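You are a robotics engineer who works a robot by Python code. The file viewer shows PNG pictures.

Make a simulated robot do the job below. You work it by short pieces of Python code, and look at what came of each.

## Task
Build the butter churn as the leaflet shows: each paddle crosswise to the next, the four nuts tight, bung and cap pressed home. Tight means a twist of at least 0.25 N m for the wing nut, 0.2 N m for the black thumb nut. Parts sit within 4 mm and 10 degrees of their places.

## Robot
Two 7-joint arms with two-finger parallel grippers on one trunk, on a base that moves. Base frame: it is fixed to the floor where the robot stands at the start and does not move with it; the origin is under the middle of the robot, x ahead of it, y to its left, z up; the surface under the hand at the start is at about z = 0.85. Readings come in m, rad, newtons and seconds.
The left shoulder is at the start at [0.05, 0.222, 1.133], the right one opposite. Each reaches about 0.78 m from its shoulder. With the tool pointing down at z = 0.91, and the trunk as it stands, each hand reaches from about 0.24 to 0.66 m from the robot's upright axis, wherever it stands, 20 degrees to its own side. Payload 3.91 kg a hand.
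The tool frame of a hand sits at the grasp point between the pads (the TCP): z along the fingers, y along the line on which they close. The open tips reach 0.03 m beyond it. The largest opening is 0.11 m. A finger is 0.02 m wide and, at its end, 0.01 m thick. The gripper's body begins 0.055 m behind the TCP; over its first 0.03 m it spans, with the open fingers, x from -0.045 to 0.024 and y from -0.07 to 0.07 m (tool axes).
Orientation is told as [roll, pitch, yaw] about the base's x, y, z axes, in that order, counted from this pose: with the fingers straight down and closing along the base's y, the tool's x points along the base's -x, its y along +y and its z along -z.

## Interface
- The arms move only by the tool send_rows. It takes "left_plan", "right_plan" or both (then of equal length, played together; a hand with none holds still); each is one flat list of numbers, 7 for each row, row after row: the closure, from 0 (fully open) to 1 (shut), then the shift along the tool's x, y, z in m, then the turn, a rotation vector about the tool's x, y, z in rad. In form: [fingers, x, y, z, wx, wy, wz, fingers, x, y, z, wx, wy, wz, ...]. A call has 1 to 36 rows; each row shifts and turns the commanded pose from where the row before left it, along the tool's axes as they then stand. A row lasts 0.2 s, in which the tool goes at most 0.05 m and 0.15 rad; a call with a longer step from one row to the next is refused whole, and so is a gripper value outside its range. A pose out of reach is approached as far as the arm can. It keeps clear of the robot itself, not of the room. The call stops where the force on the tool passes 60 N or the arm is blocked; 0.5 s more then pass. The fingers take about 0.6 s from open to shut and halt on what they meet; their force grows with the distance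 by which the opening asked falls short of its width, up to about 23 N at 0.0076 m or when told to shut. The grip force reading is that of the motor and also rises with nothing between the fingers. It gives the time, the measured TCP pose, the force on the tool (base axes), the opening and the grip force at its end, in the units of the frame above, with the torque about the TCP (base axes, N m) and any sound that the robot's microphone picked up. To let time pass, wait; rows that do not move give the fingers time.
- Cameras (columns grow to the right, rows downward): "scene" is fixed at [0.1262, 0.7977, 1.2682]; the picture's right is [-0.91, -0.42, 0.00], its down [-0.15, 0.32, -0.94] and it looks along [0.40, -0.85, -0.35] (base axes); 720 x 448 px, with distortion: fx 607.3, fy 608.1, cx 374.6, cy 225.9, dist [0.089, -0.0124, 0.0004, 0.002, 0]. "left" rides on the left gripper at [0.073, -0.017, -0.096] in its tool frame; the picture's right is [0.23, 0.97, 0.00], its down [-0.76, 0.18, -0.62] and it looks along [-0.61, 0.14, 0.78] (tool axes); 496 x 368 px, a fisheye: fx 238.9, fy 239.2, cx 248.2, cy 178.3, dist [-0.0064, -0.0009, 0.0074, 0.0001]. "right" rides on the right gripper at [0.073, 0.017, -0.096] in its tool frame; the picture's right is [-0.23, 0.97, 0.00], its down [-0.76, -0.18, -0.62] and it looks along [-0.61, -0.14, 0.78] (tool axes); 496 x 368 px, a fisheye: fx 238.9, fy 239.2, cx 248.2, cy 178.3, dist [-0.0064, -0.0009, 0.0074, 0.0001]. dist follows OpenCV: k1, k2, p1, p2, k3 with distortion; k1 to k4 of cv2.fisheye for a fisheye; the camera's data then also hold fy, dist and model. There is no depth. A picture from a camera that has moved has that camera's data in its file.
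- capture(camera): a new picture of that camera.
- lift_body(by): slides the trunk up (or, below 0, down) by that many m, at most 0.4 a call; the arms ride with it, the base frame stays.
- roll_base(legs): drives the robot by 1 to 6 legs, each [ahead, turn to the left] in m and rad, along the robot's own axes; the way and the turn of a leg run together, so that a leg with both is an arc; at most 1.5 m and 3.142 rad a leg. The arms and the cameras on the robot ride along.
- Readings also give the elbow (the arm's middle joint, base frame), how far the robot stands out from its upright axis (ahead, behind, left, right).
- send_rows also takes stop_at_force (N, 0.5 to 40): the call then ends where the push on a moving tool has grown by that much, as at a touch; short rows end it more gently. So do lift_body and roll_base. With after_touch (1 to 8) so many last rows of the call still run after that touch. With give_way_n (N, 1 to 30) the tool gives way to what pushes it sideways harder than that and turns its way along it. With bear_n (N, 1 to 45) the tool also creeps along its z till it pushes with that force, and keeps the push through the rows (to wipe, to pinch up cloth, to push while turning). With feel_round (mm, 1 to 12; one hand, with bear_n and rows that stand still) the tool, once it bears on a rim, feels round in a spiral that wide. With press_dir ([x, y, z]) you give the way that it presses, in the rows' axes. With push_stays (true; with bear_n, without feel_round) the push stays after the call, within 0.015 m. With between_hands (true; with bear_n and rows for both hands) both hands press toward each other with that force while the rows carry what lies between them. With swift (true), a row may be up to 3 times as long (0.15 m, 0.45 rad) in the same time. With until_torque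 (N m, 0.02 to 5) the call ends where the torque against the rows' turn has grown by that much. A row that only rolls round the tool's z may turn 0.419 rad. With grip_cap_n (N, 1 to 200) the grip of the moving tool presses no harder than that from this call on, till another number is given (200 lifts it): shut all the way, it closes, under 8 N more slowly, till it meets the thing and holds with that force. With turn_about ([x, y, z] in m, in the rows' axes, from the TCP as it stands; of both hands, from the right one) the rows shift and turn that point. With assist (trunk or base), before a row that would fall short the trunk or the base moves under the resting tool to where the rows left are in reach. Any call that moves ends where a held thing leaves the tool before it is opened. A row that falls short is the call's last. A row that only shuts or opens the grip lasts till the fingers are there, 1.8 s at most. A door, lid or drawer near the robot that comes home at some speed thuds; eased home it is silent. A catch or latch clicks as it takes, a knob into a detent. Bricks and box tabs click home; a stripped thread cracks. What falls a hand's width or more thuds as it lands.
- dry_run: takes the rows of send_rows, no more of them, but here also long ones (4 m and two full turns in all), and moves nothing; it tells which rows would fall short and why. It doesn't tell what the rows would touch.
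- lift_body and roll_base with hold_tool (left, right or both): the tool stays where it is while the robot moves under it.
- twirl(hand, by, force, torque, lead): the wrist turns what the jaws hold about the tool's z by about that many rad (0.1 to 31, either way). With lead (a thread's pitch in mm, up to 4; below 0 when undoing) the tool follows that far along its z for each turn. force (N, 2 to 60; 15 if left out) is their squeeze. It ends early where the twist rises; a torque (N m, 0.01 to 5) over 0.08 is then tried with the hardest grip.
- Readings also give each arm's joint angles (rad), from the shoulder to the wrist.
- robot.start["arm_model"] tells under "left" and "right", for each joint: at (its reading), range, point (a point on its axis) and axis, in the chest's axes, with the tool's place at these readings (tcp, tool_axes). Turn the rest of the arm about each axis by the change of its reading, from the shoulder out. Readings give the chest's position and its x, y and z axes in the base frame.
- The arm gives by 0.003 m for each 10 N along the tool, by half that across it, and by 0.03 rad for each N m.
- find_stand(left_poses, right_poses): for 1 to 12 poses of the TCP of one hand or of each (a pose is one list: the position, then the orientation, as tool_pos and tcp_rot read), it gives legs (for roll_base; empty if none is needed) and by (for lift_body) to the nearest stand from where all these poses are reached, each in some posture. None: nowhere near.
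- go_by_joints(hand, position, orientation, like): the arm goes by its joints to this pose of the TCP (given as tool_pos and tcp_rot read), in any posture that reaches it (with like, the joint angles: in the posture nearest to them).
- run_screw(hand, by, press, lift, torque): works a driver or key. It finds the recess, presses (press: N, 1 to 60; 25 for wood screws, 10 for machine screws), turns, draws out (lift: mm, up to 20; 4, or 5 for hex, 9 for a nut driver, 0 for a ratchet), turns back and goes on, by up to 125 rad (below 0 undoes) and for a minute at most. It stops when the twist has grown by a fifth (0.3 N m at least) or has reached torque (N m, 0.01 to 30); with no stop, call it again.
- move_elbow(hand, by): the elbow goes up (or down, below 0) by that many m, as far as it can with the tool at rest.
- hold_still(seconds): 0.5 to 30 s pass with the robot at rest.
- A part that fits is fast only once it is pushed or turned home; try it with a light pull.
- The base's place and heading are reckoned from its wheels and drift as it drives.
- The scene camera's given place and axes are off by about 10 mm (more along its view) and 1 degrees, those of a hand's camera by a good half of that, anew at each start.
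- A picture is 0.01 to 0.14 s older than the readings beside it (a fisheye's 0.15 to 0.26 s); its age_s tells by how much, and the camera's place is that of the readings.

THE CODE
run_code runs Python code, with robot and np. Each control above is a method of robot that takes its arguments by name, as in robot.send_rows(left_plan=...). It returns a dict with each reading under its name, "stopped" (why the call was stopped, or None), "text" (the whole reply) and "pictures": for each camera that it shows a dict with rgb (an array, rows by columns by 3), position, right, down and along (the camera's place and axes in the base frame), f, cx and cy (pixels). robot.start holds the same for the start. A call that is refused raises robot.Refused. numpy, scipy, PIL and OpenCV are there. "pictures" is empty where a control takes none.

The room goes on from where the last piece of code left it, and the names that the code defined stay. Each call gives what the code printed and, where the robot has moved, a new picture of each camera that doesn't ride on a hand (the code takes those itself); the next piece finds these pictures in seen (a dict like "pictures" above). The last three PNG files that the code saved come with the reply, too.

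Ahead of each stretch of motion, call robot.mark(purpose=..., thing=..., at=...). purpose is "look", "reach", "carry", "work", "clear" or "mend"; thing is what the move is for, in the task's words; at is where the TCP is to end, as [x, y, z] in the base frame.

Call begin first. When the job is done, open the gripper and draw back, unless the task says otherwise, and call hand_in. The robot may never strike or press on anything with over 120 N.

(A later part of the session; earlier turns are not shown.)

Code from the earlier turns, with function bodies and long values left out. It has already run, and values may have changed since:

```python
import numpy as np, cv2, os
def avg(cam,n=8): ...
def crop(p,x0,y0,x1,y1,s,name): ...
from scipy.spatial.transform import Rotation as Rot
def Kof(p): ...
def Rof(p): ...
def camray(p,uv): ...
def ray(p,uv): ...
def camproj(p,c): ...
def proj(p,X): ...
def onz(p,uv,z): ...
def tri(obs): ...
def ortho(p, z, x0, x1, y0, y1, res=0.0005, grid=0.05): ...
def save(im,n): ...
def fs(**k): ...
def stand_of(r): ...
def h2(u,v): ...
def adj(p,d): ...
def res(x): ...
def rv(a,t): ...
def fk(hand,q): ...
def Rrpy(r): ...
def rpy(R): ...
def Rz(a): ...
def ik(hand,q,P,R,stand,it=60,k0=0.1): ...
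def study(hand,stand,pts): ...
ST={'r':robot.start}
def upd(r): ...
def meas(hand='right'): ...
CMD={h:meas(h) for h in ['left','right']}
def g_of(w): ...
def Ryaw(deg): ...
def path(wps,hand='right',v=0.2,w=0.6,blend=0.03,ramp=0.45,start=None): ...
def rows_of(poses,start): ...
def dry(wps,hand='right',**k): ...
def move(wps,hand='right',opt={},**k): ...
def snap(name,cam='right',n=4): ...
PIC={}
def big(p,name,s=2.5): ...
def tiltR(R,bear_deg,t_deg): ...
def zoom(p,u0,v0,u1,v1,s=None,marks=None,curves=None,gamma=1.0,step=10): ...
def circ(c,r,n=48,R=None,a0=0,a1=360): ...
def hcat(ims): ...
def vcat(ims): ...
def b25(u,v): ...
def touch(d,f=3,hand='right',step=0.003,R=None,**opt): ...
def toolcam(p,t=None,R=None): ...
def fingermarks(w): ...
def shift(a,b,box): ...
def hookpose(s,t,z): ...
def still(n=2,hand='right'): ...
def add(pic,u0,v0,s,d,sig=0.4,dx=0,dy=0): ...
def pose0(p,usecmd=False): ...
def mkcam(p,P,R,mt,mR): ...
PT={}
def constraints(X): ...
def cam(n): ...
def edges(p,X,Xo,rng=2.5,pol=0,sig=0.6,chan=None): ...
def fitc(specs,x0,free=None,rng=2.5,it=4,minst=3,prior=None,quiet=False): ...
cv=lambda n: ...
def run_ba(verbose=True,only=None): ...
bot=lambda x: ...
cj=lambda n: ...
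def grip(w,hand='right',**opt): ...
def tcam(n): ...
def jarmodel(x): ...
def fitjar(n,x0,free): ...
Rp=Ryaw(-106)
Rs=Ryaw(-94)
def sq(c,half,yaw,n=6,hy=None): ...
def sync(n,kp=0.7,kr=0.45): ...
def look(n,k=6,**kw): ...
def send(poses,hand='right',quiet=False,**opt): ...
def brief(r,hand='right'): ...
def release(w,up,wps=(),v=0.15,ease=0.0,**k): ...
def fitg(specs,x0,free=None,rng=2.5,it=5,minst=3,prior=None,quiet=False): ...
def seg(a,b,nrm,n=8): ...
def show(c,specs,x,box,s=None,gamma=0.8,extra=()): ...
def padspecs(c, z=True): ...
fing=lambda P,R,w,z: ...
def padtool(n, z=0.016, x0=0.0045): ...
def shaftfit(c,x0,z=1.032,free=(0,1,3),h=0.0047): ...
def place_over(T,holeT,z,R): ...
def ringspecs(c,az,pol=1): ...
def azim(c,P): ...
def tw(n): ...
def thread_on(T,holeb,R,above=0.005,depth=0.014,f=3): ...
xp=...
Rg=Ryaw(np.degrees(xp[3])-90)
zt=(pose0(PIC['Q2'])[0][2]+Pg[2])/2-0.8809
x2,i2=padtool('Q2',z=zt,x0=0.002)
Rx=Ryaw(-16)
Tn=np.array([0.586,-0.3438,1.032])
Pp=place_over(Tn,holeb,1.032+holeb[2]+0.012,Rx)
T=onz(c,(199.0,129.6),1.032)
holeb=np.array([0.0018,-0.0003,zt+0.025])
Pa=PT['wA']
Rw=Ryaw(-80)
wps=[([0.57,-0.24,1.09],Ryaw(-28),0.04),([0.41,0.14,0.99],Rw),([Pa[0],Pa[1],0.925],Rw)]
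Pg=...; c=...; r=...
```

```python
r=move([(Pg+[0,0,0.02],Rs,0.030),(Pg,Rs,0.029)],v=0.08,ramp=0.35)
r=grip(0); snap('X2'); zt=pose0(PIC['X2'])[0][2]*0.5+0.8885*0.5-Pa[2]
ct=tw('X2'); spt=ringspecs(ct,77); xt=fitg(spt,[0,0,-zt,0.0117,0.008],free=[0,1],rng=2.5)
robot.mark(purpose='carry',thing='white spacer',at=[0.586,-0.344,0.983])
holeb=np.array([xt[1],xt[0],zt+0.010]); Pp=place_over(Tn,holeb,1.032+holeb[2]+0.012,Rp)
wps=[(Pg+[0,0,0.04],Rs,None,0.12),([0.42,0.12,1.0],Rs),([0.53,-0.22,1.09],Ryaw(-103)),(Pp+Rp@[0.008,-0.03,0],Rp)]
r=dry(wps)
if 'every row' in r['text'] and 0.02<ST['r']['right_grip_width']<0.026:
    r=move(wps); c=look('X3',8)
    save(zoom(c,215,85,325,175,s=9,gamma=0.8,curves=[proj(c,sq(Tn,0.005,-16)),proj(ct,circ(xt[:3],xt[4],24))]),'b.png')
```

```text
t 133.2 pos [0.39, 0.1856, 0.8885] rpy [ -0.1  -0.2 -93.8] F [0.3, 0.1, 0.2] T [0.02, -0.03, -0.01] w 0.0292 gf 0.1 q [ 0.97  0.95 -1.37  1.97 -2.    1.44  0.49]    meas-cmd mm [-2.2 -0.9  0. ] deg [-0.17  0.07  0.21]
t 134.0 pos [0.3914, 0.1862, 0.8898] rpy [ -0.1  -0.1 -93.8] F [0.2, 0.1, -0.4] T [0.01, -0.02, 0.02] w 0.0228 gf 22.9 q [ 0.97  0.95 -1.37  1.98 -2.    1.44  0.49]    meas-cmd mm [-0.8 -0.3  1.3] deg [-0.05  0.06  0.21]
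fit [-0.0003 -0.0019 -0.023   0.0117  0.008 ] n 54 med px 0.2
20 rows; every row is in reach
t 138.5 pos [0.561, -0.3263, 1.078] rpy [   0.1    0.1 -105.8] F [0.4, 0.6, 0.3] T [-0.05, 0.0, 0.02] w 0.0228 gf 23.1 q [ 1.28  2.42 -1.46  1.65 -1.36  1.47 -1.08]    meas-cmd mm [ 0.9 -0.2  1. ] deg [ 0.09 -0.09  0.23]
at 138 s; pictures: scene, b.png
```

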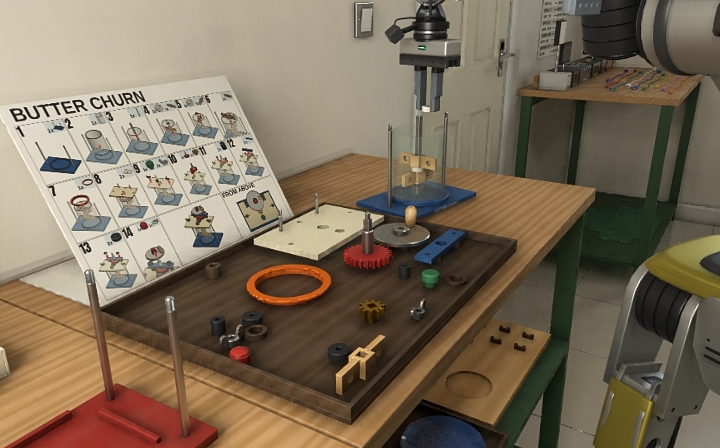

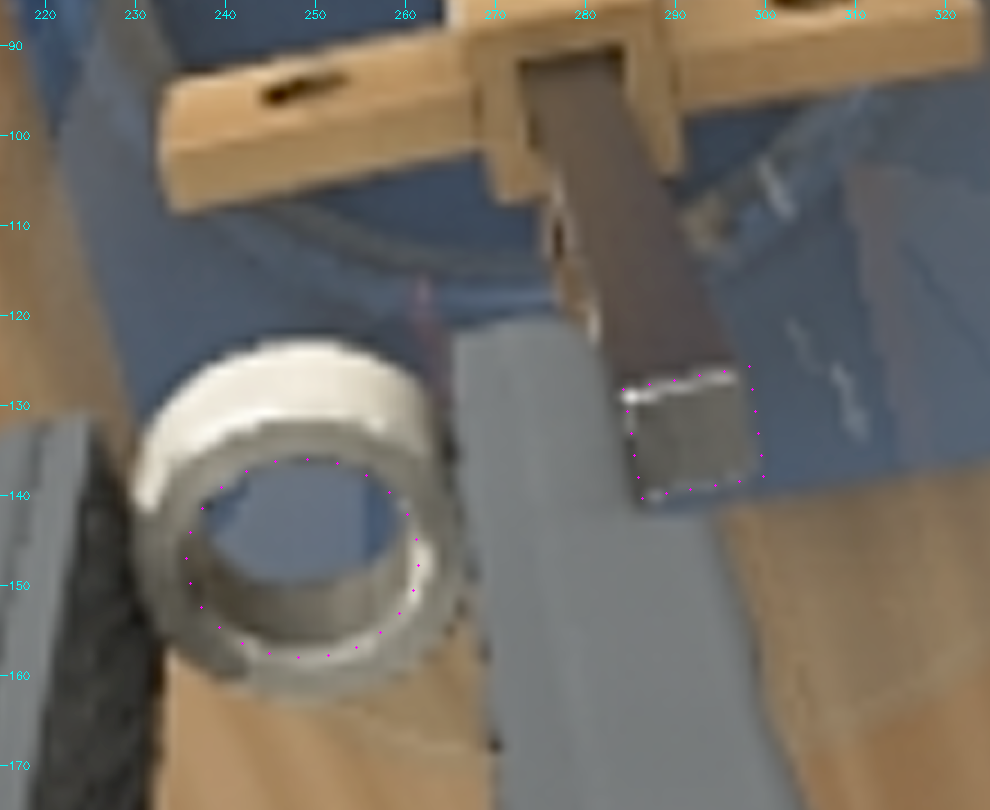

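```python
T=onz(c,(291.8,133.2),1.032); print(T)
r=thread_on(T,holeb,Rp)
if not r['stopped']:
    P,R=CMD['right']; r=move([([P[0],P[1],0.988],Rp)],v=0.08,ramp=0.3); r=touch([0,0,-0.007],f=3,step=0.0025)
    robot.mark(purpose='clear',thing='white spacer',at=[0.586,-0.342,1.08])
    robot.mark(purpose='reach',thing='third paddle',at=[0.396,0.268,0.9])
    Pa=PT['pad1']
    r=release(0.031,0.097,[([0.56,-0.24,1.095],Ryaw(-103),0.036),([0.41,0.22,0.99],Rs),([Pa[0],Pa[1]-0.002,0.935],Rs)],v=0.2); c=look('T1')
    sp=padspecs(c); xp=fitg(sp,[*Pa,np.radians(-4),0.011,0.0056,0.004],free=[0,1,3],rng=3); print(np.degrees(xp[3]))
    Rg=Ryaw(np.degrees(xp[3])-90); Pg=np.r_[xp[:2],0.900]+Rg@[-0.002,0,0]
    a=show(c,sp,xp,(170,20,340,200),s=4.5,extra=[fing(Pg,Rg,0.028,0.87)])
    snap('S13','scene',8); cs=cam('S13'); b=zoom(cs,375,105,465,215,s=7,gamma=0.9,marks=proj(cs,[[0.586,-0.344,z] for z in(0.89,0.915,0.925,0.95,0.96,1.032)]))
    save(hcat([a,b]),'a.png')
```

```text
[ 0.5857 -0.3437  1.032 ]
t 139.8 pos [0.5868, -0.3424, 1.0692] rpy [   0.1    0.  -105.8] F [0.5, -0.1, -0.6] T [0.0, -0.04, 0.0] w 0.0228 gf 22.2 q [ 1.28  2.33 -1.48  1.5  -1.36  1.46 -1.16]    meas-cmd mm [ 0.3 -0.4 -0.8] deg [-0.02 -0.06  0.23]
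t 141.7 pos [0.5868, -0.3419, 1.049] rpy [   0.1    0.1 -105.8] F [0.0, 0.1, -0.1] T [0.0, 0.01, 0.0] w 0.0228 gf 23.0 q [ 1.32  2.33 -1.54  1.5  -1.38  1.43 -1.15]    meas-cmd mm [ 0.3  0.1 -2. ] deg [ 0.09 -0.09  0.23]
t 143.3 pos [0.5867, -0.343, 0.9886] rpy [   0.2    0.1 -105.8] F [0.2, -0.1, -1.0] T [0.04, 0.03, 0.0] w 0.0228 gf 23.0 q [ 1.38  2.29 -1.73  1.48 -1.41  1.28 -1.15]    meas-cmd mm [ 0.2 -1.   0.6] deg [ 0.06 -0.2   0.23]
t 144.6 pos [0.5868, -0.3436, 0.9849] rpy [   0.1    0.  -105.8] F [0.1, 0.5, 0.8] T [-0.04, 0.02, -0.01] w 0.0228 gf 22.9 q [ 1.38  2.28 -1.75  1.48 -1.41  1.26 -1.15]
   >> stopped in row 3 (right hand): touch    meas-cmd mm [ 0.2 -0.8  0. ] deg [-0.02 -0.06  0.23]
t 150.3 pos [0.3947, 0.2677, 0.9345] rpy [ -0.1  -0.1 -94.3] F [0.2, 0.4, 0.1] T [-0.01, 0.0, -0.01] w 0.0361 gf 0.0 q [ 1.08  0.72 -1.27  1.73 -1.93  1.6   0.44]    meas-cmd mm [-1.3 -0.1 -0.5] deg [-0.05  0.12 -0.25]
fit [ 0.3968  0.2684  0.8809 -0.0717  0.011   0.0056  0.004 ] n 67 med px 0.12
-4.106327441583561
at 150 s; pictures: scene, a.png
```

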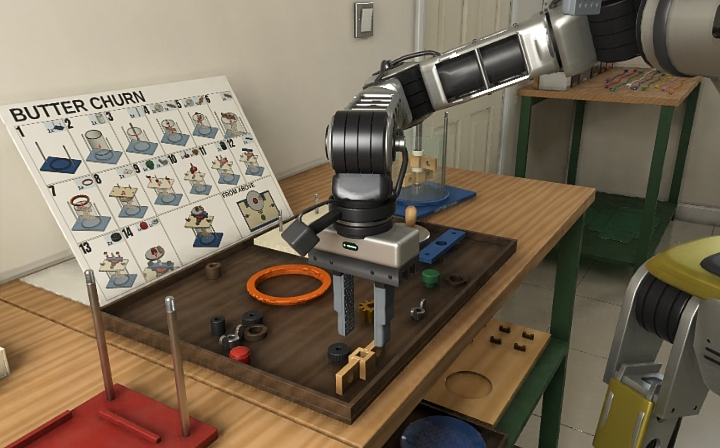

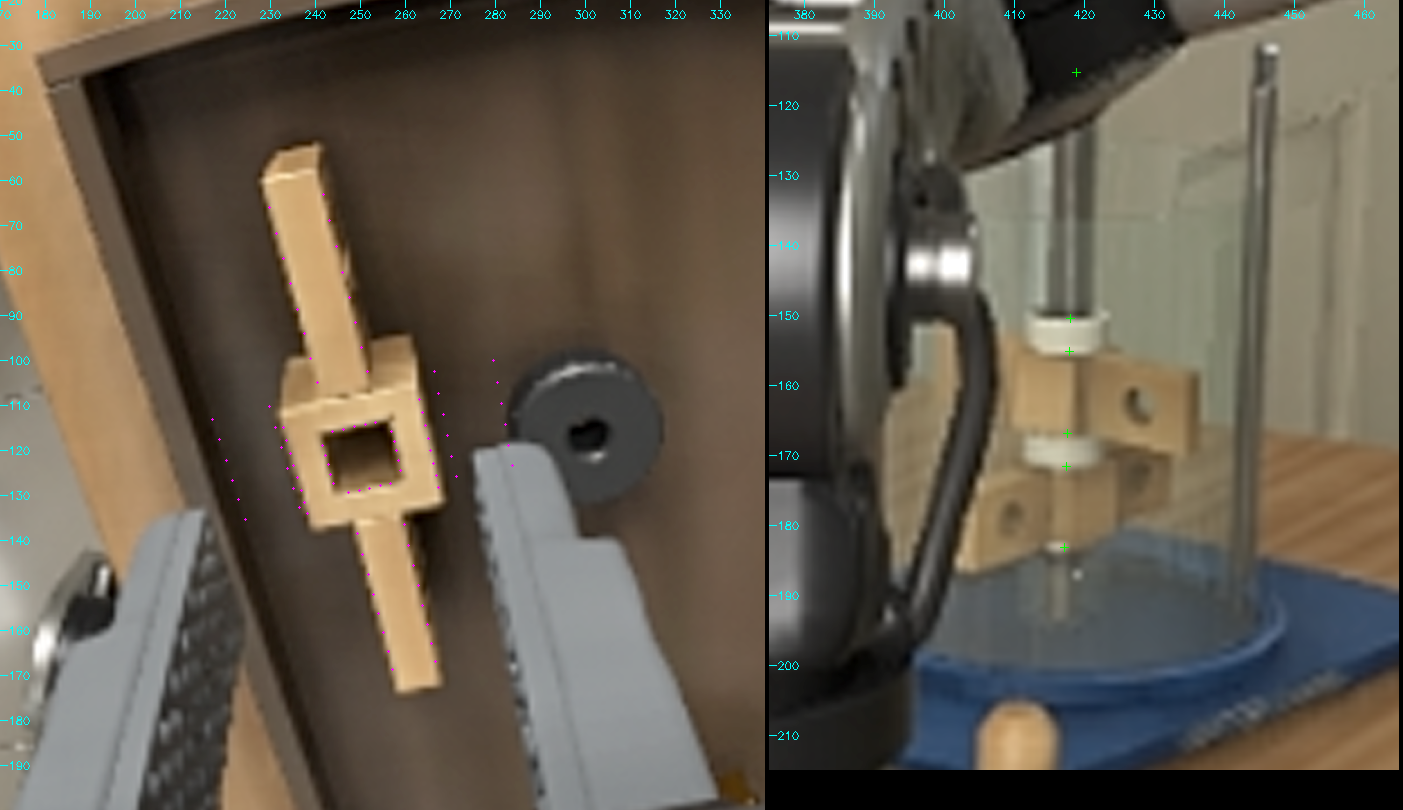

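```python
Pg[2]=0.9025
r=move([(Pg+[0,0,0.02],Rg,0.028),(Pg,Rg,0.027)],v=0.08,ramp=0.35)
r=grip(0); snap('T2'); zt=(pose0(PIC['T2'])[0][2]+Pg[2])/2-0.8809
x2,i2=padtool('T2',z=zt,x0=0.002)
robot.mark(purpose='carry',thing='third paddle',at=[0.585,-0.346,1.007])
holeb=np.array([x2[1],x2[0],zt+0.025]); Tn=np.array([0.5858,-0.3437,1.032])
Pp=place_over(Tn,holeb,1.032+holeb[2]+0.012,Rp)
wps=[(Pg+[0,0,0.04],Rg,None,0.12),([0.42,0.19,1.0],Rs),([0.525,-0.19,1.10],Ryaw(-103)),(Pp+Rp@[0.008,-0.032,0],Rp)]
r=dry(wps)
if 'every row' in r['text'] and 0.019<ST['r']['right_grip_width']<0.023:
    r=move(wps); c=look('T3',8); x3,i3=padtool('T3',z=zt,x0=0.002)
    save(hcat([i3,zoom(c,255,85,325,155,s=10,gamma=0.8,curves=[proj(c,sq(Tn,0.005,-16))])]),'a.png')
```

```text
t 151.8 pos [0.3976, 0.2678, 0.9011] rpy [ -0.3  -0.2 -93.7] F [-0.1, -0.3, -0.6] T [-0.02, -0.02, 0.01] w 0.0272 gf 0.0 q [ 1.03  0.71 -1.3   1.69 -1.98  1.53  0.41]    meas-cmd mm [ 0.9  1.4 -1.4] deg [-0.15  0.35  0.43]
t 152.4 pos [0.3976, 0.2677, 0.9012] rpy [ -0.3  -0.2 -93.7] F [-0.4, 0.9, -0.3] T [0.03, -0.05, 0.03] w 0.0217 gf 22.8 q [ 1.03  0.71 -1.3   1.69 -1.98  1.53  0.41]    meas-cmd mm [ 0.9  1.3 -1.3] deg [-0.15  0.35  0.43]
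fit [-0.0004  0.0019 -0.0208 -0.003   0.011   0.0056  0.004 ] n 36 med px 0.11
21 rows; every row is in reach
t 156.9 pos [0.559, -0.3278, 1.0889] rpy [   0.    -0.1 -105.8] F [0.0, 0.1, 0.5] T [0.01, -0.02, -0.02] w 0.0217 gf 23.0 q [ 1.29  2.43 -1.43  1.65 -1.36  1.51 -1.09]    meas-cmd mm [ 1.9  1.3 -0.9] deg [-0.06  0.02  0.23]
fit [-0.0005  0.0018 -0.0208 -0.0024  0.011   0.0056  0.004 ] n 32 med px 0.29
at 157 s; pictures: scene, a.png
```

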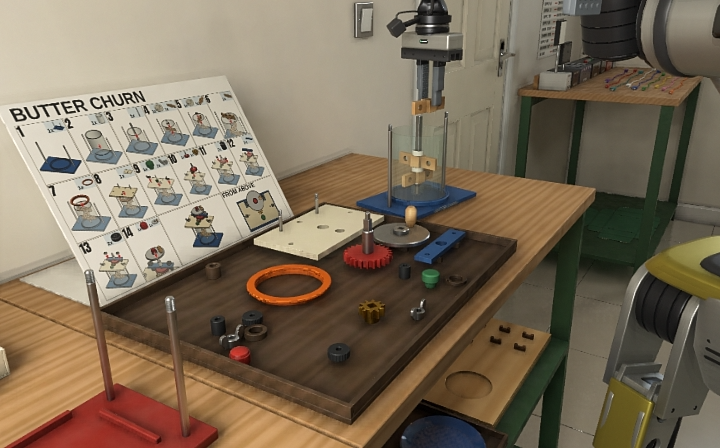

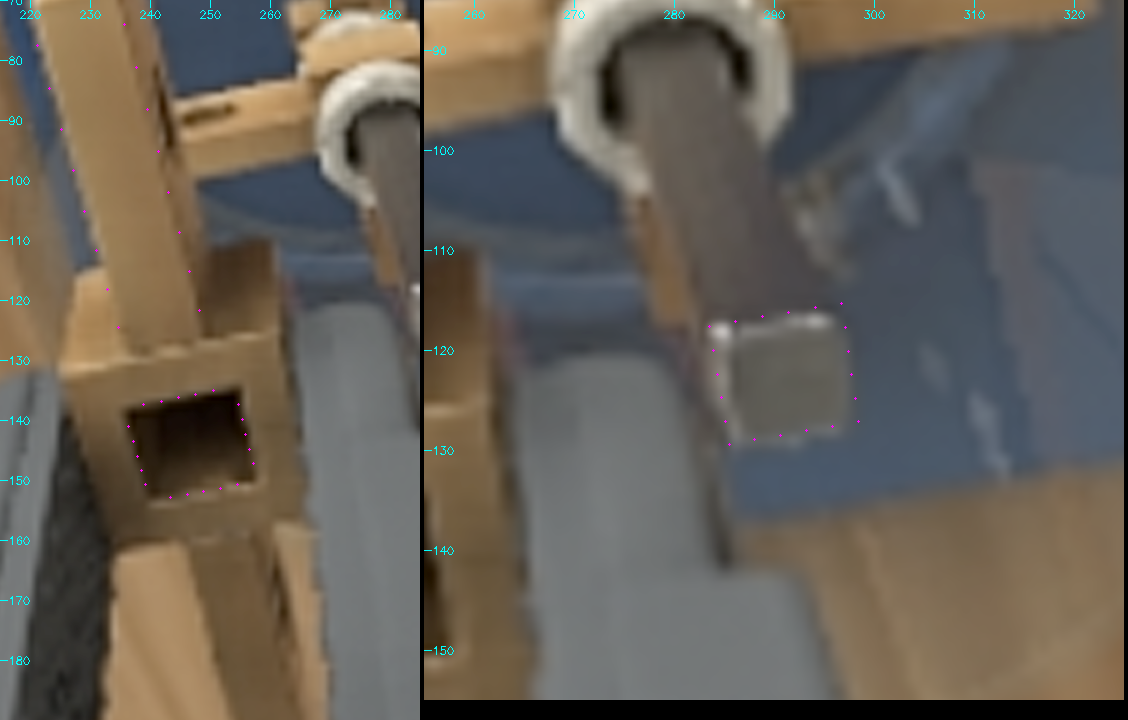

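```python
T=onz(c,(291.0,122.9),1.032); print(T)
r=thread_on(T,holeb,Rp)
if not r['stopped']:
    P,R=CMD['right']; r=move([([P[0],P[1],1.012],Rp)],v=0.08,ramp=0.3); r=touch([0,0,-0.009],f=3,step=0.0025)
    robot.mark(purpose='clear',thing='third paddle',at=[0.585,-0.346,1.08])
    r=release(0.029,0.072); c=look('T4')
    snap('S14','scene',8); cs=cam('S14')
    a=zoom(c,205,30,295,160,s=6,gamma=0.7,curves=[proj(c,sq(Tn,0.005,-16))]); b=zoom(cs,375,105,465,215,s=7,gamma=0.9,marks=proj(cs,[[0.586,-0.344,z] for z in(0.89,0.915,0.925,0.95,0.96,0.985,1.032)]))
    save(hcat([a,b]),'a.png')
g0=onz(cam('C2'),(231.7,46.7),0.867); print(g0)
RB=(1,0,-1)
specs=[]
for n in['C2','P1','K2']:
    c=cam(n); az=azim(c,g0)
    specs+=[(c,lambda x,dr,az=az:circ(x[:3],x[3]+dr,20,None,az+110,az+250),-1,RB),(c,lambda x,dr,az=az:circ(x[:3],x[4]+dr,20,None,az-60,az+60),1,RB)]
xg=fitg(specs,[*g0,0.0625,0.05],rng=4,it=7)
c=cam('P1'); cs=cam('S14')
ex=lambda c:[proj(c,circ(xg[:3],xg[3],60)),proj(c,circ(xg[:3],xg[4],60))]
save(hcat([zoom(c,65,35,215,185,s=5.5,curves=ex(c)),zoom(cs,240,255,340,315,s=7,curves=ex(cs))]),'b.png')
```

```text
[ 0.5856 -0.3441  1.032 ]
t 158.2 pos [0.5856, -0.3468, 1.0818] rpy [   0.    -0.1 -105.8] F [0.4, -0.7, 0.0] T [0.01, -0.04, 0.01] w 0.0217 gf 22.7 q [ 1.28  2.34 -1.44  1.48 -1.37  1.5  -1.17]    meas-cmd mm [ 0.1 -0.8 -1. ] deg [-0.06  0.02  0.23]
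t 160.0 pos [0.5855, -0.3457, 1.0633] rpy [   0.    -0.2 -105.8] F [-0.2, -0.1, -0.3] T [0.02, 0.0, 0.01] w 0.0217 gf 23.0 q [ 1.3   2.34 -1.5   1.49 -1.38  1.46 -1.17]    meas-cmd mm [ 0.   0.3 -0.5] deg [-0.17  0.05  0.23]
t 161.4 pos [0.5868, -0.3461, 1.0108] rpy [   0.    -0.2 -105.8] F [-0.1, -0.2, 0.5] T [0.01, -0.02, -0.02] w 0.0217 gf 23.1 q [ 1.37  2.31 -1.66  1.49 -1.42  1.34 -1.16]    meas-cmd mm [ 1.3 -0.1 -1.2] deg [-0.17  0.05  0.23]
t 163.0 pos [0.5856, -0.3453, 1.0047] rpy [   0.    -0.1 -105.8] F [0.1, 0.1, 0.5] T [0.02, 0.01, 0.0] w 0.0217 gf 22.6 q [ 1.37  2.3  -1.68  1.49 -1.42  1.32 -1.16]
   >> stopped in row 4 (right hand): touch    meas-cmd mm [0.1 0.3 0. ] deg [-0.06  0.02  0.23]
t 165.2 pos [0.5858, -0.346, 1.0767] rpy [   0.    -0.1 -105.8] F [-0.1, 0.1, 0.0] T [0.02, 0.02, 0.0] w 0.0296 gf 0.1 q [ 1.26  2.34 -1.46  1.49 -1.35  1.48 -1.17]    meas-cmd mm [ 0.3 -0.4  0. ] deg [-0.06  0.02  0.23]
[0.59   0.1294 0.867 ]
fit [0.5896 0.1303 0.8678 0.0617 0.0494] n 120 med px 0.2
at 165 s; pictures: scene, a.png, b.png
```

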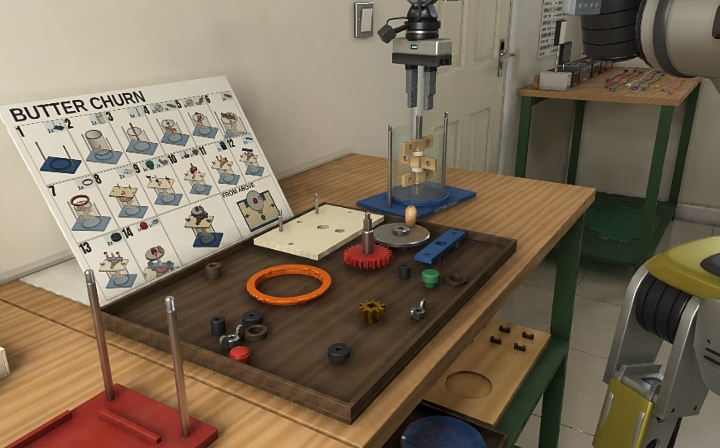

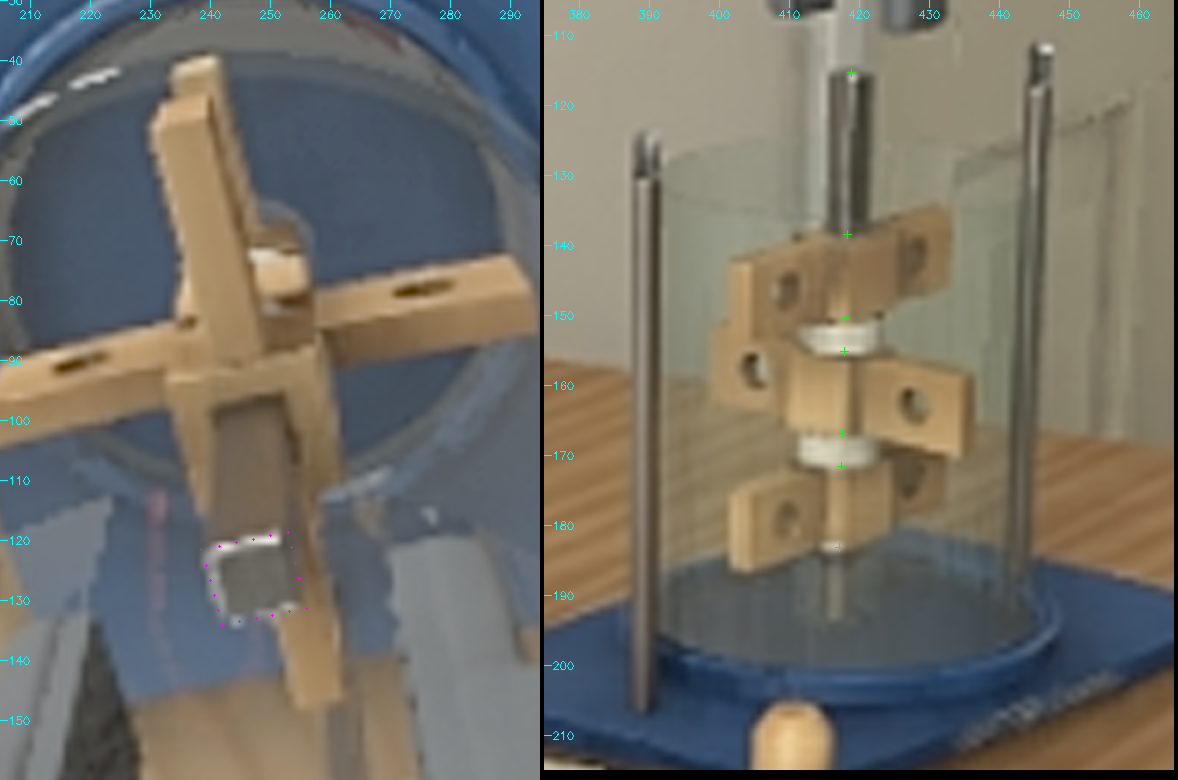

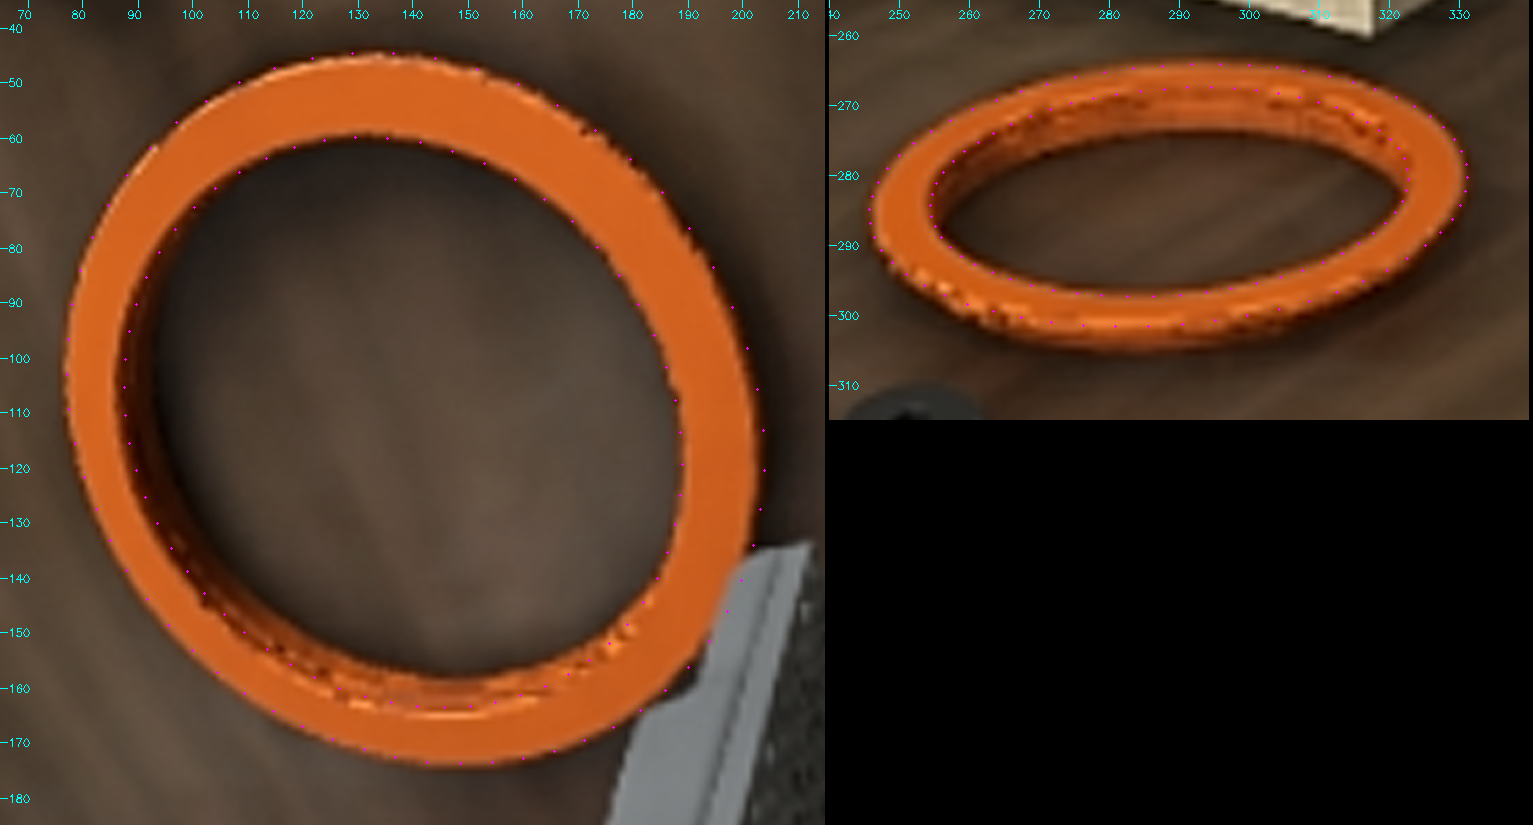

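```python
robot.mark(purpose='reach',thing='orange sealing ring',at=[0.534,0.134,0.889])
Pa=np.r_[xg[:2]-0.0555*Rs[:2,1],0.925]
wps=[([0.575,-0.24,1.09],Ryaw(-103),0.03),([0.54,0.08,1.01],Rs),(Pa,Rs)]
r=dry(wps)
def gasket(c,x0,free=(0,1)):
    az=azim(c,x0[:3]); sp=[(c,lambda x,dr:circ(x[:3],x[3]+dr,30,None,az+95,az+265),-1,RB),(c,lambda x,dr:circ(x[:3],x[4]+dr,20,None,az-50,az+50),1,RB)]
    return fitg(sp,x0,free=list(free),rng=3.5,it=6,minst=10),sp
if 'every row' in r['text']:
    r=move(wps); c=look('G1'); xg1,sp=gasket(c,xg)
    save(zoom(c,190,10,440,210,s=4,curves=[proj(c,circ(xg1[:3],xg1[3],90)),proj(c,circ(xg1[:3],xg1[4],90))]),'a.png')
```

```text
17 rows; every row is in reach
t 169.0 pos [0.5337, 0.1337, 0.9254] rpy [ -0.2   0.  -93.9] F [0.1, 0.1, -1.5] T [0.03, 0.0, 0.0] w 0.0296 gf 0.1 q [ 1.01  1.22 -1.25  1.76 -1.79  1.4   0.  ]    meas-cmd mm [-0.5 -0.4  0.4] deg [0.01 0.17 0.09]
fit [0.5891 0.1303 0.8678 0.0617 0.0494] n 44 med px 0.21
at 169 s; pictures: scene, a.png
```

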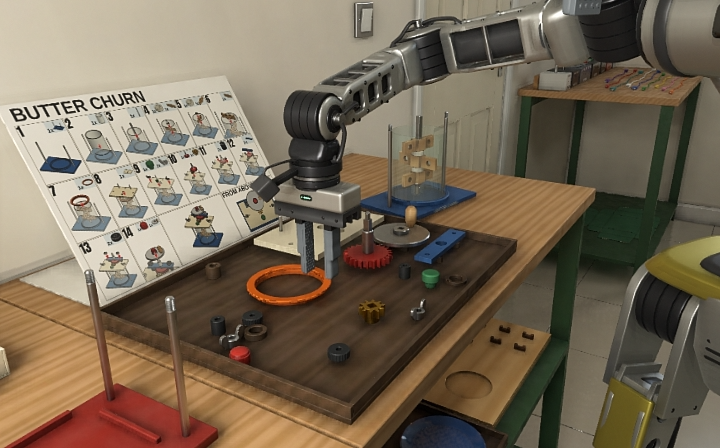

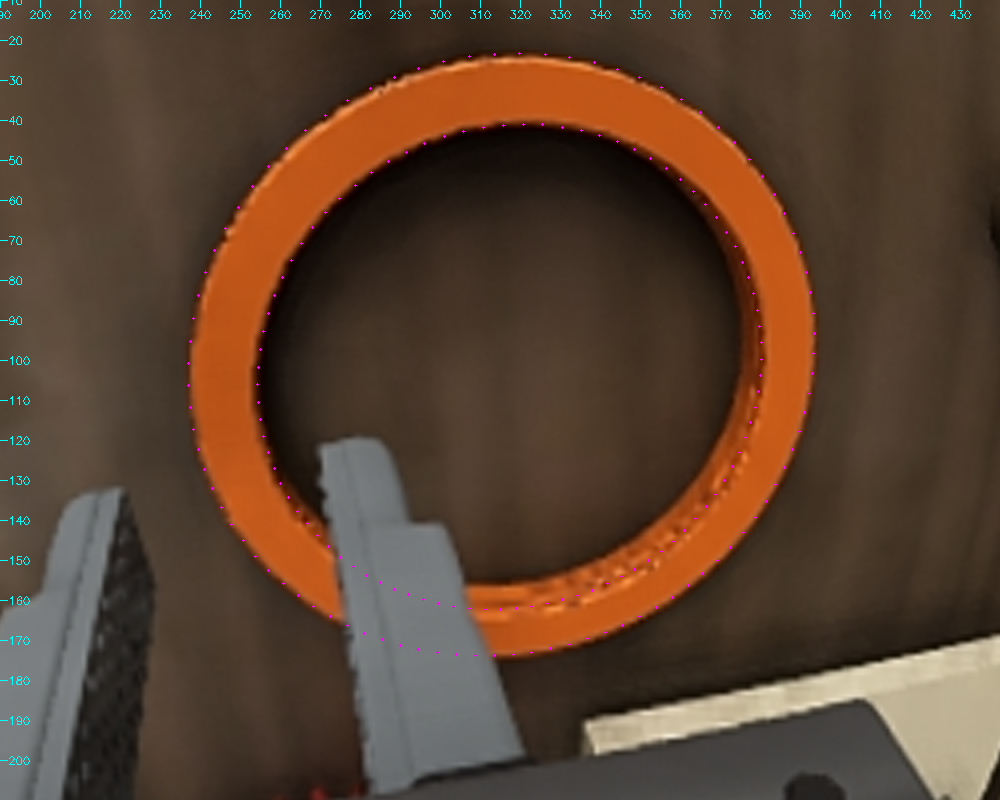

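```python
Pg=np.r_[xg1[:2]-0.0553*Rs[:2,1],0.8888]
r=move([(Pg,Rs,0.024)],v=0.08,ramp=0.35)
r=grip(0); snap('G2'); zt=(pose0(PIC['G2'])[0][2]+Pg[2])/2-0.868
def tiltring(n,x0,free):
    c=tw(n); Rt=lambda x:Rot.from_rotvec([x[5],x[6],0]).as_matrix()
    sp=[(c,lambda x,dr:circ(x[:3],x[3]+dr,30,Rt(x),-130,20),-1,RB),(c,lambda x,dr:circ(x[:3],x[3]+dr,20,Rt(x),40,150),-1,RB),(c,lambda x,dr:circ(x[:3],x[4]+dr,20,Rt(x),50,150),1,RB)]
    return fitg(sp,x0,free=free,rng=3.5,it=6,minst=10),sp,c
xa,sp,ct=tiltring('G2',[0.0553,0,-zt,0.0617,0.0494,0,0],[0,1,3,4])
robot.mark(purpose='carry',thing='orange sealing ring',at=[0.532,-0.329,1.03])
Cj=np.array([0.5855,-0.3441,1.004]); offT=np.array([xa[1],xa[0],zt+0.012]); Pp=place_over(Cj,offT,1.004+offT[2]+0.010,Rp)
wps=[(Pg+[0,0,0.04],Rs,None,0.12),([0.535,0.07,1.02],Rs),([0.532,-0.17,1.095],Ryaw(-102)),(Pp+[0,0,0.045],Rp),(Pp,Rp,None,0.1)]
r=dry(wps)
if 'every row' in r['text'] and 0.01<ST['r']['right_grip_width']<0.016:
    r=move(wps); c=look('G3',8); xb3,sp3,ct3=tiltring('G3',xa,[0,1,2,5,6])
    snap('S15','scene',8); cs=cam('S15')
    save(hcat([zoom(c,200,0,440,215,s=4,curves=[proj(c,circ(Cj,0.0572,90)),proj(c,circ(Cj,0.053,90)),proj(c,circ(PT['B_rodL'],0.004,12))]),zoom(cs,380,100,460,160,s=8,gamma=0.9,curves=[proj(cs,circ(Cj,0.0572,40))])]),'a.png')
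```

```text
t 170.4 pos [0.5358, 0.1345, 0.8879] rpy [ -0.2   0.  -93.9] F [0.2, -0.7, 0.6] T [-0.01, -0.02, 0.02] w 0.0237 gf 0.0 q [ 1.    1.18 -1.34  1.7  -1.82  1.3  -0.  ]    meas-cmd mm [ 1.9  0.3 -0.9] deg [0.01 0.17 0.09]
t 171.0 pos [0.5358, 0.1341, 0.8882] rpy [ -0.2   0.  -94. ] F [0.3, -1.0, -0.3] T [0.01, 0.0, 0.02] w 0.0116 gf 22.9 q [ 1.    1.19 -1.34  1.7  -1.82  1.3  -0.  ]    meas-cmd mm [ 1.9 -0.1 -0.6] deg [0.02 0.23 0.03]
fit [ 0.0553 -0.0013 -0.0208  0.0624  0.0505  0.      0.    ] n 58 med px 0.17
21 rows; every row is in reach
t 175.5 pos [0.5325, -0.3277, 1.0453] rpy [   0.    -0.1 -106.1] F [-0.3, 0.4, 0.2] T [-0.02, 0.03, -0.02] w 0.0116 gf 22.8 q [ 1.37  2.5  -1.56  1.76 -1.43  1.44 -1.06]    meas-cmd mm [-0.2 -0.1 -1.5] deg [-0.11  0.03 -0.11]
fit [ 0.0554 -0.0014 -0.0213  0.0624  0.0505 -0.0051  0.0019] n 58 med px 0.17
at 176 s; pictures: scene, a.png
```

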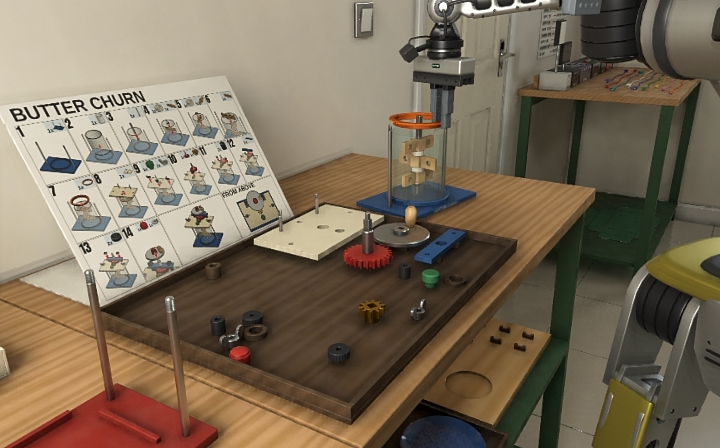

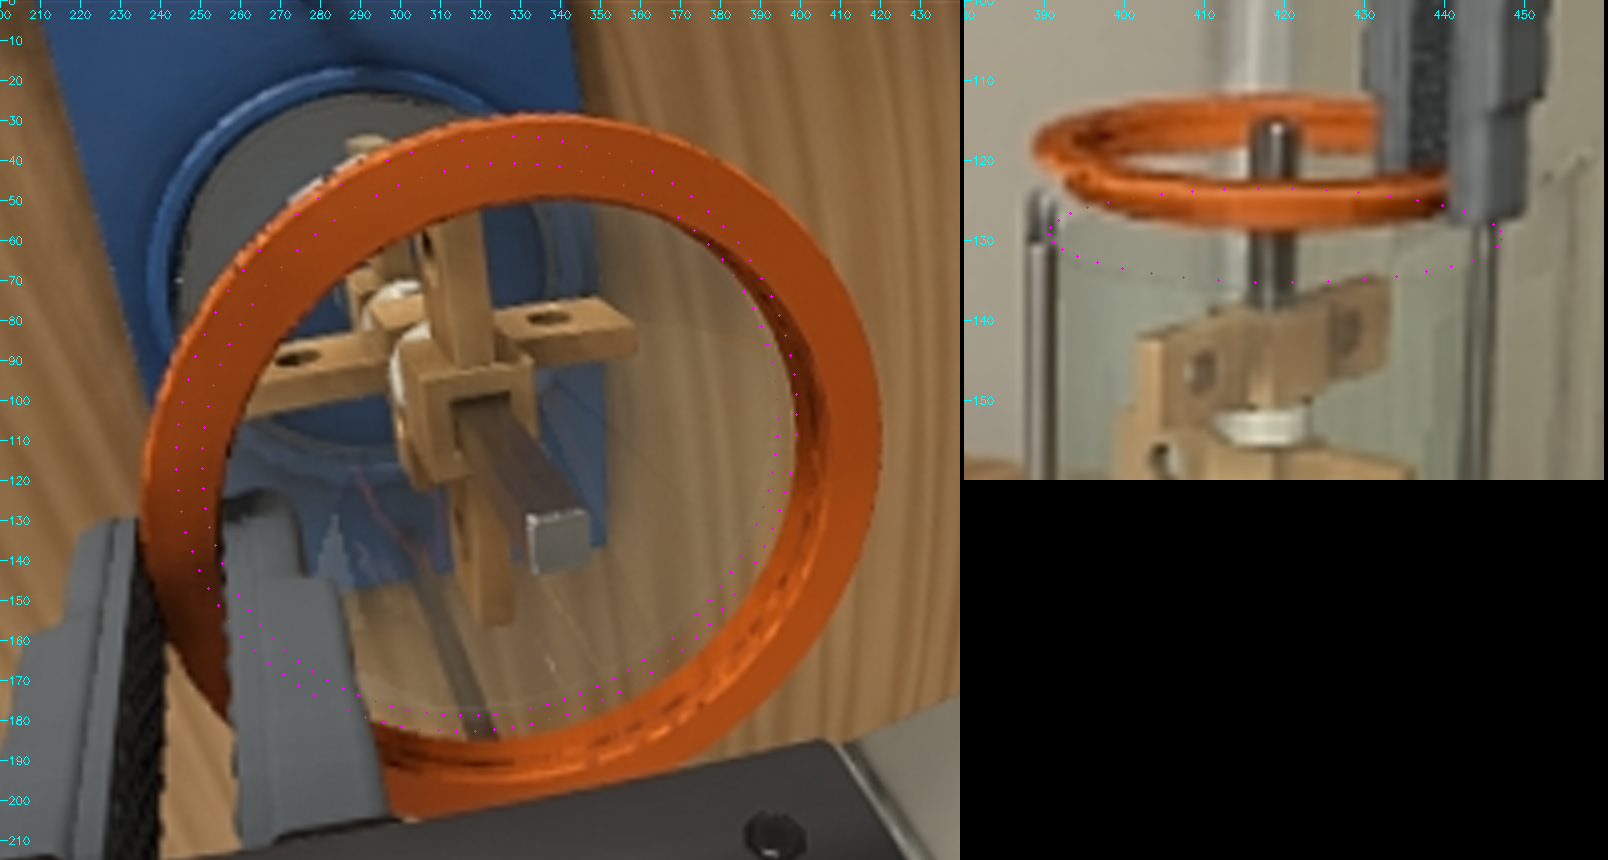

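```python
T=onz(c,(339.6,135.3),1.032); print(T)
Cj2=np.array([(T[0]+0.5855)/2,(T[1]-0.3441)/2+0.0002,1.004]); offT=np.array([-0.0013,0.0553,zt+0.012])
Pp=place_over(Cj2,offT,1.041,Rp); print(Pp-CMD['right'][0])
r=move([(Pp,Rp)],v=0.05,ramp=0.25)
r=touch([0,0,-0.017],f=4,step=0.0025)
snap('S16','scene',8); cs=cam('S16'); c=look('G4',kp=0.3)
save(hcat([zoom(c,200,0,440,215,s=3.5),zoom(cs,380,100,460,160,s=8,gamma=0.9,curves=[proj(cs,circ(Cj,0.0572,40))])]),'a.png')
```

```text
[ 0.5853 -0.3419  1.032 ]
[-0.      0.0011 -0.005 ]
t 176.3 pos [0.5331, -0.3269, 1.0408] rpy [   0.    -0.2 -106.1] F [0.4, -0.5, 0.2] T [-0.04, 0.02, 0.0] w 0.0116 gf 23.1 q [ 1.37  2.5  -1.57  1.76 -1.44  1.43 -1.05]    meas-cmd mm [ 0.5 -0.6 -0.2] deg [-0.22  0.06 -0.11]
t 178.1 pos [0.5332, -0.3269, 1.025] rpy [   0.1   -0.1 -106.2] F [0.7, 0.3, 0.5] T [0.02, -0.02, -0.01] w 0.0116 gf 22.7 q [ 1.39  2.48 -1.62  1.76 -1.46  1.38 -1.05]    meas-cmd mm [ 0.6 -0.6  1. ] deg [-0.09 -0.09 -0.23]
at 178 s; pictures: scene, a.png
```

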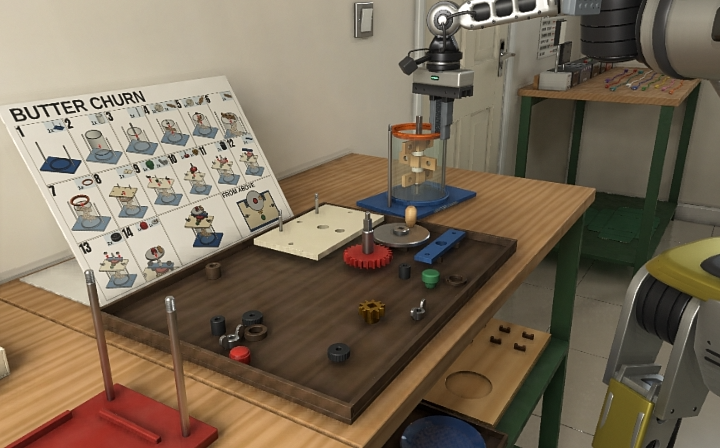

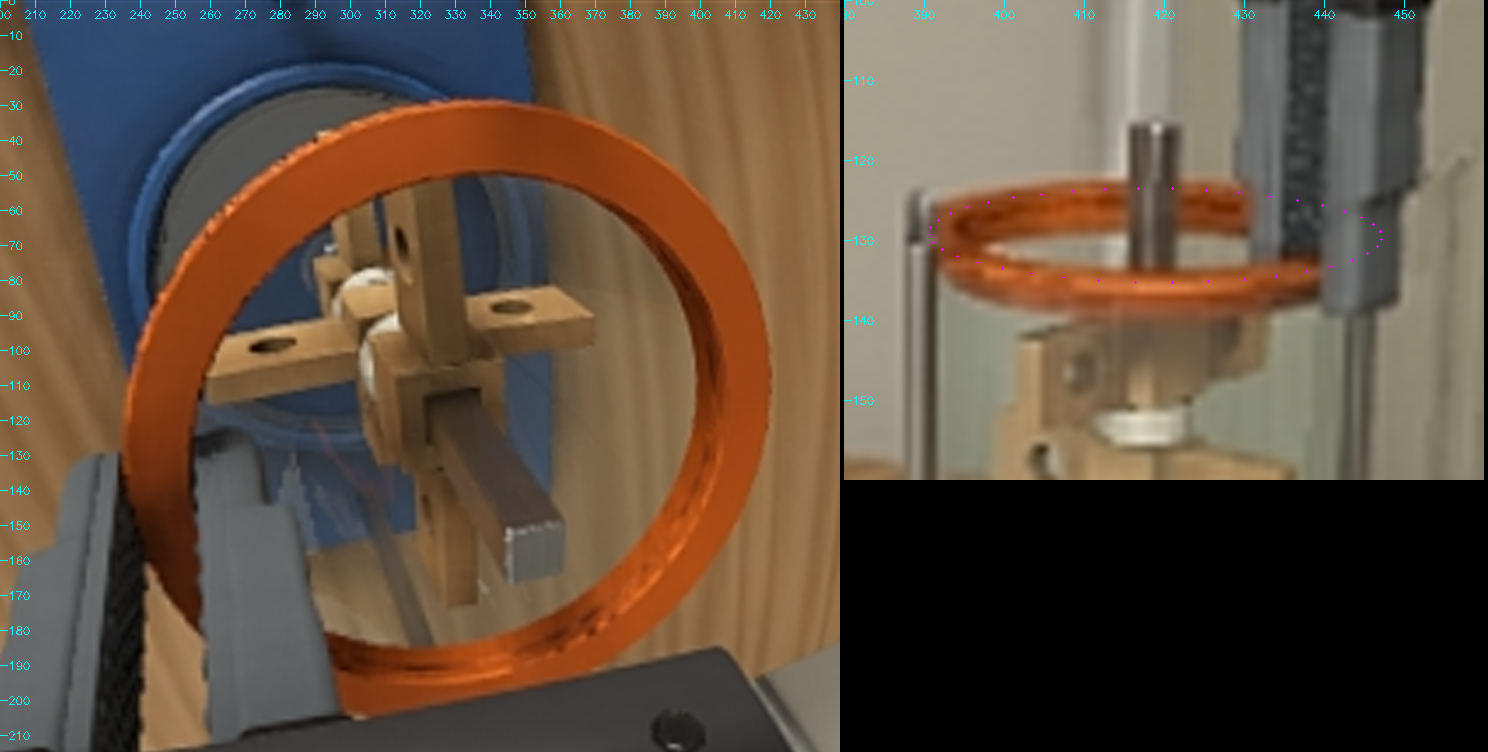

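```python
r=touch([0,0,-0.006],f=4,step=0.0015)
snap('S17','scene',8); cs=cam('S17'); snap('G5'); xb5,sp5,ct5=tiltring('G5',xa,[0,1,2,5,6])
save(zoom(cs,380,100,460,160,s=10,gamma=0.9,curves=[proj(cs,circ(Cj,0.0572,40))]),'a.png')
```

```text
t 179.2 pos [0.533, -0.3269, 1.025] rpy [   0.1   -0.1 -106.2] F [-0.4, 1.2, 0.2] T [-0.02, 0.01, 0.01] w 0.0116 gf 22.8 q [ 1.39  2.48 -1.62  1.76 -1.46  1.38 -1.05]
   >> stopped in row 3 (right hand): touch    meas-cmd mm [ 0.1 -0.2  0.4] deg [-0.06  0.01 -0.13]
fit [ 0.0555 -0.0014 -0.0214  0.0624  0.0505 -0.0085  0.0044] n 56 med px 0.11
at 179 s; pictures: scene, a.png
```

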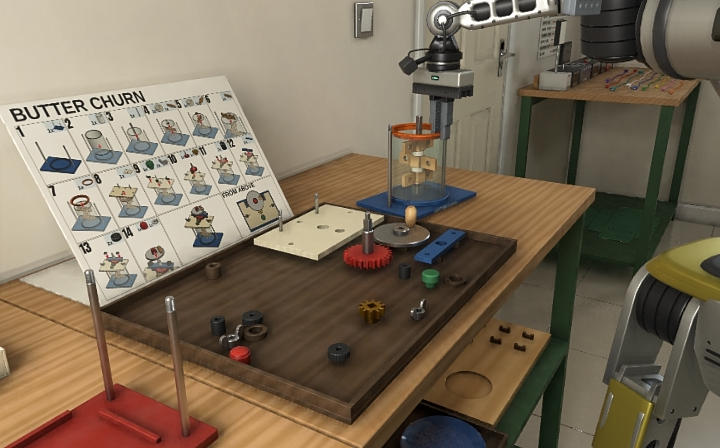

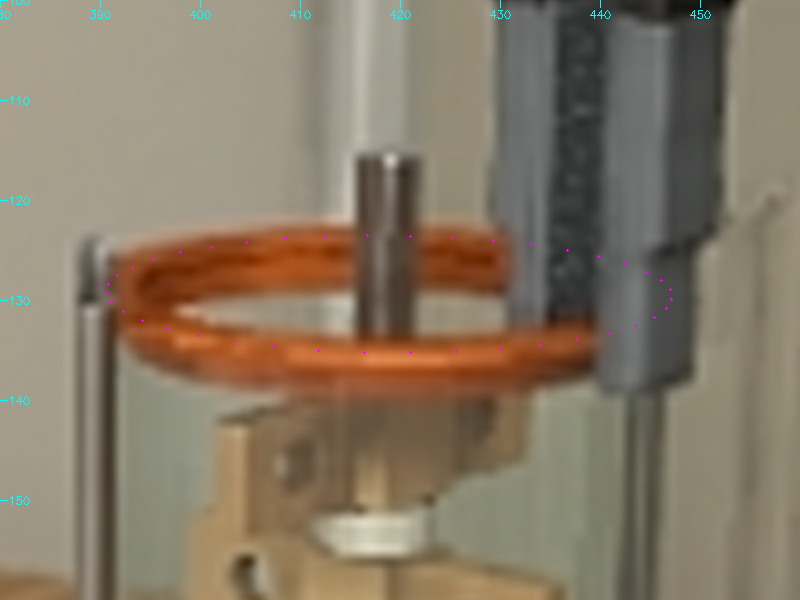

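```python
robot.mark(purpose='clear',thing='orange sealing ring',at=[0.55,-0.31,1.09])
r=release(0.022,0.045,[([0.56,-0.30,1.095],Ryaw(-90),0.03)]); c=look('G6')
big(PIC['G6'],'a.png',2.5); big(PIC['Q4'],'b.png',2.5); big(PIC['Q3'],'c.png',2.5)
```

```text
t 181.7 pos [0.5595, -0.3007, 1.0934] rpy [  0.1   0.1 -90. ] F [-0.1, -0.7, 0.0] T [0.05, 0.01, 0.02] w 0.0325 gf 0.2 q [ 1.3   2.41 -1.37  1.71 -1.37  1.56 -1.27]    meas-cmd mm [-0.5 -0.7 -1.6] deg [ 0.06 -0.06 -0.01]
at 182 s; pictures: scene, a.png, b.png, c.png
```

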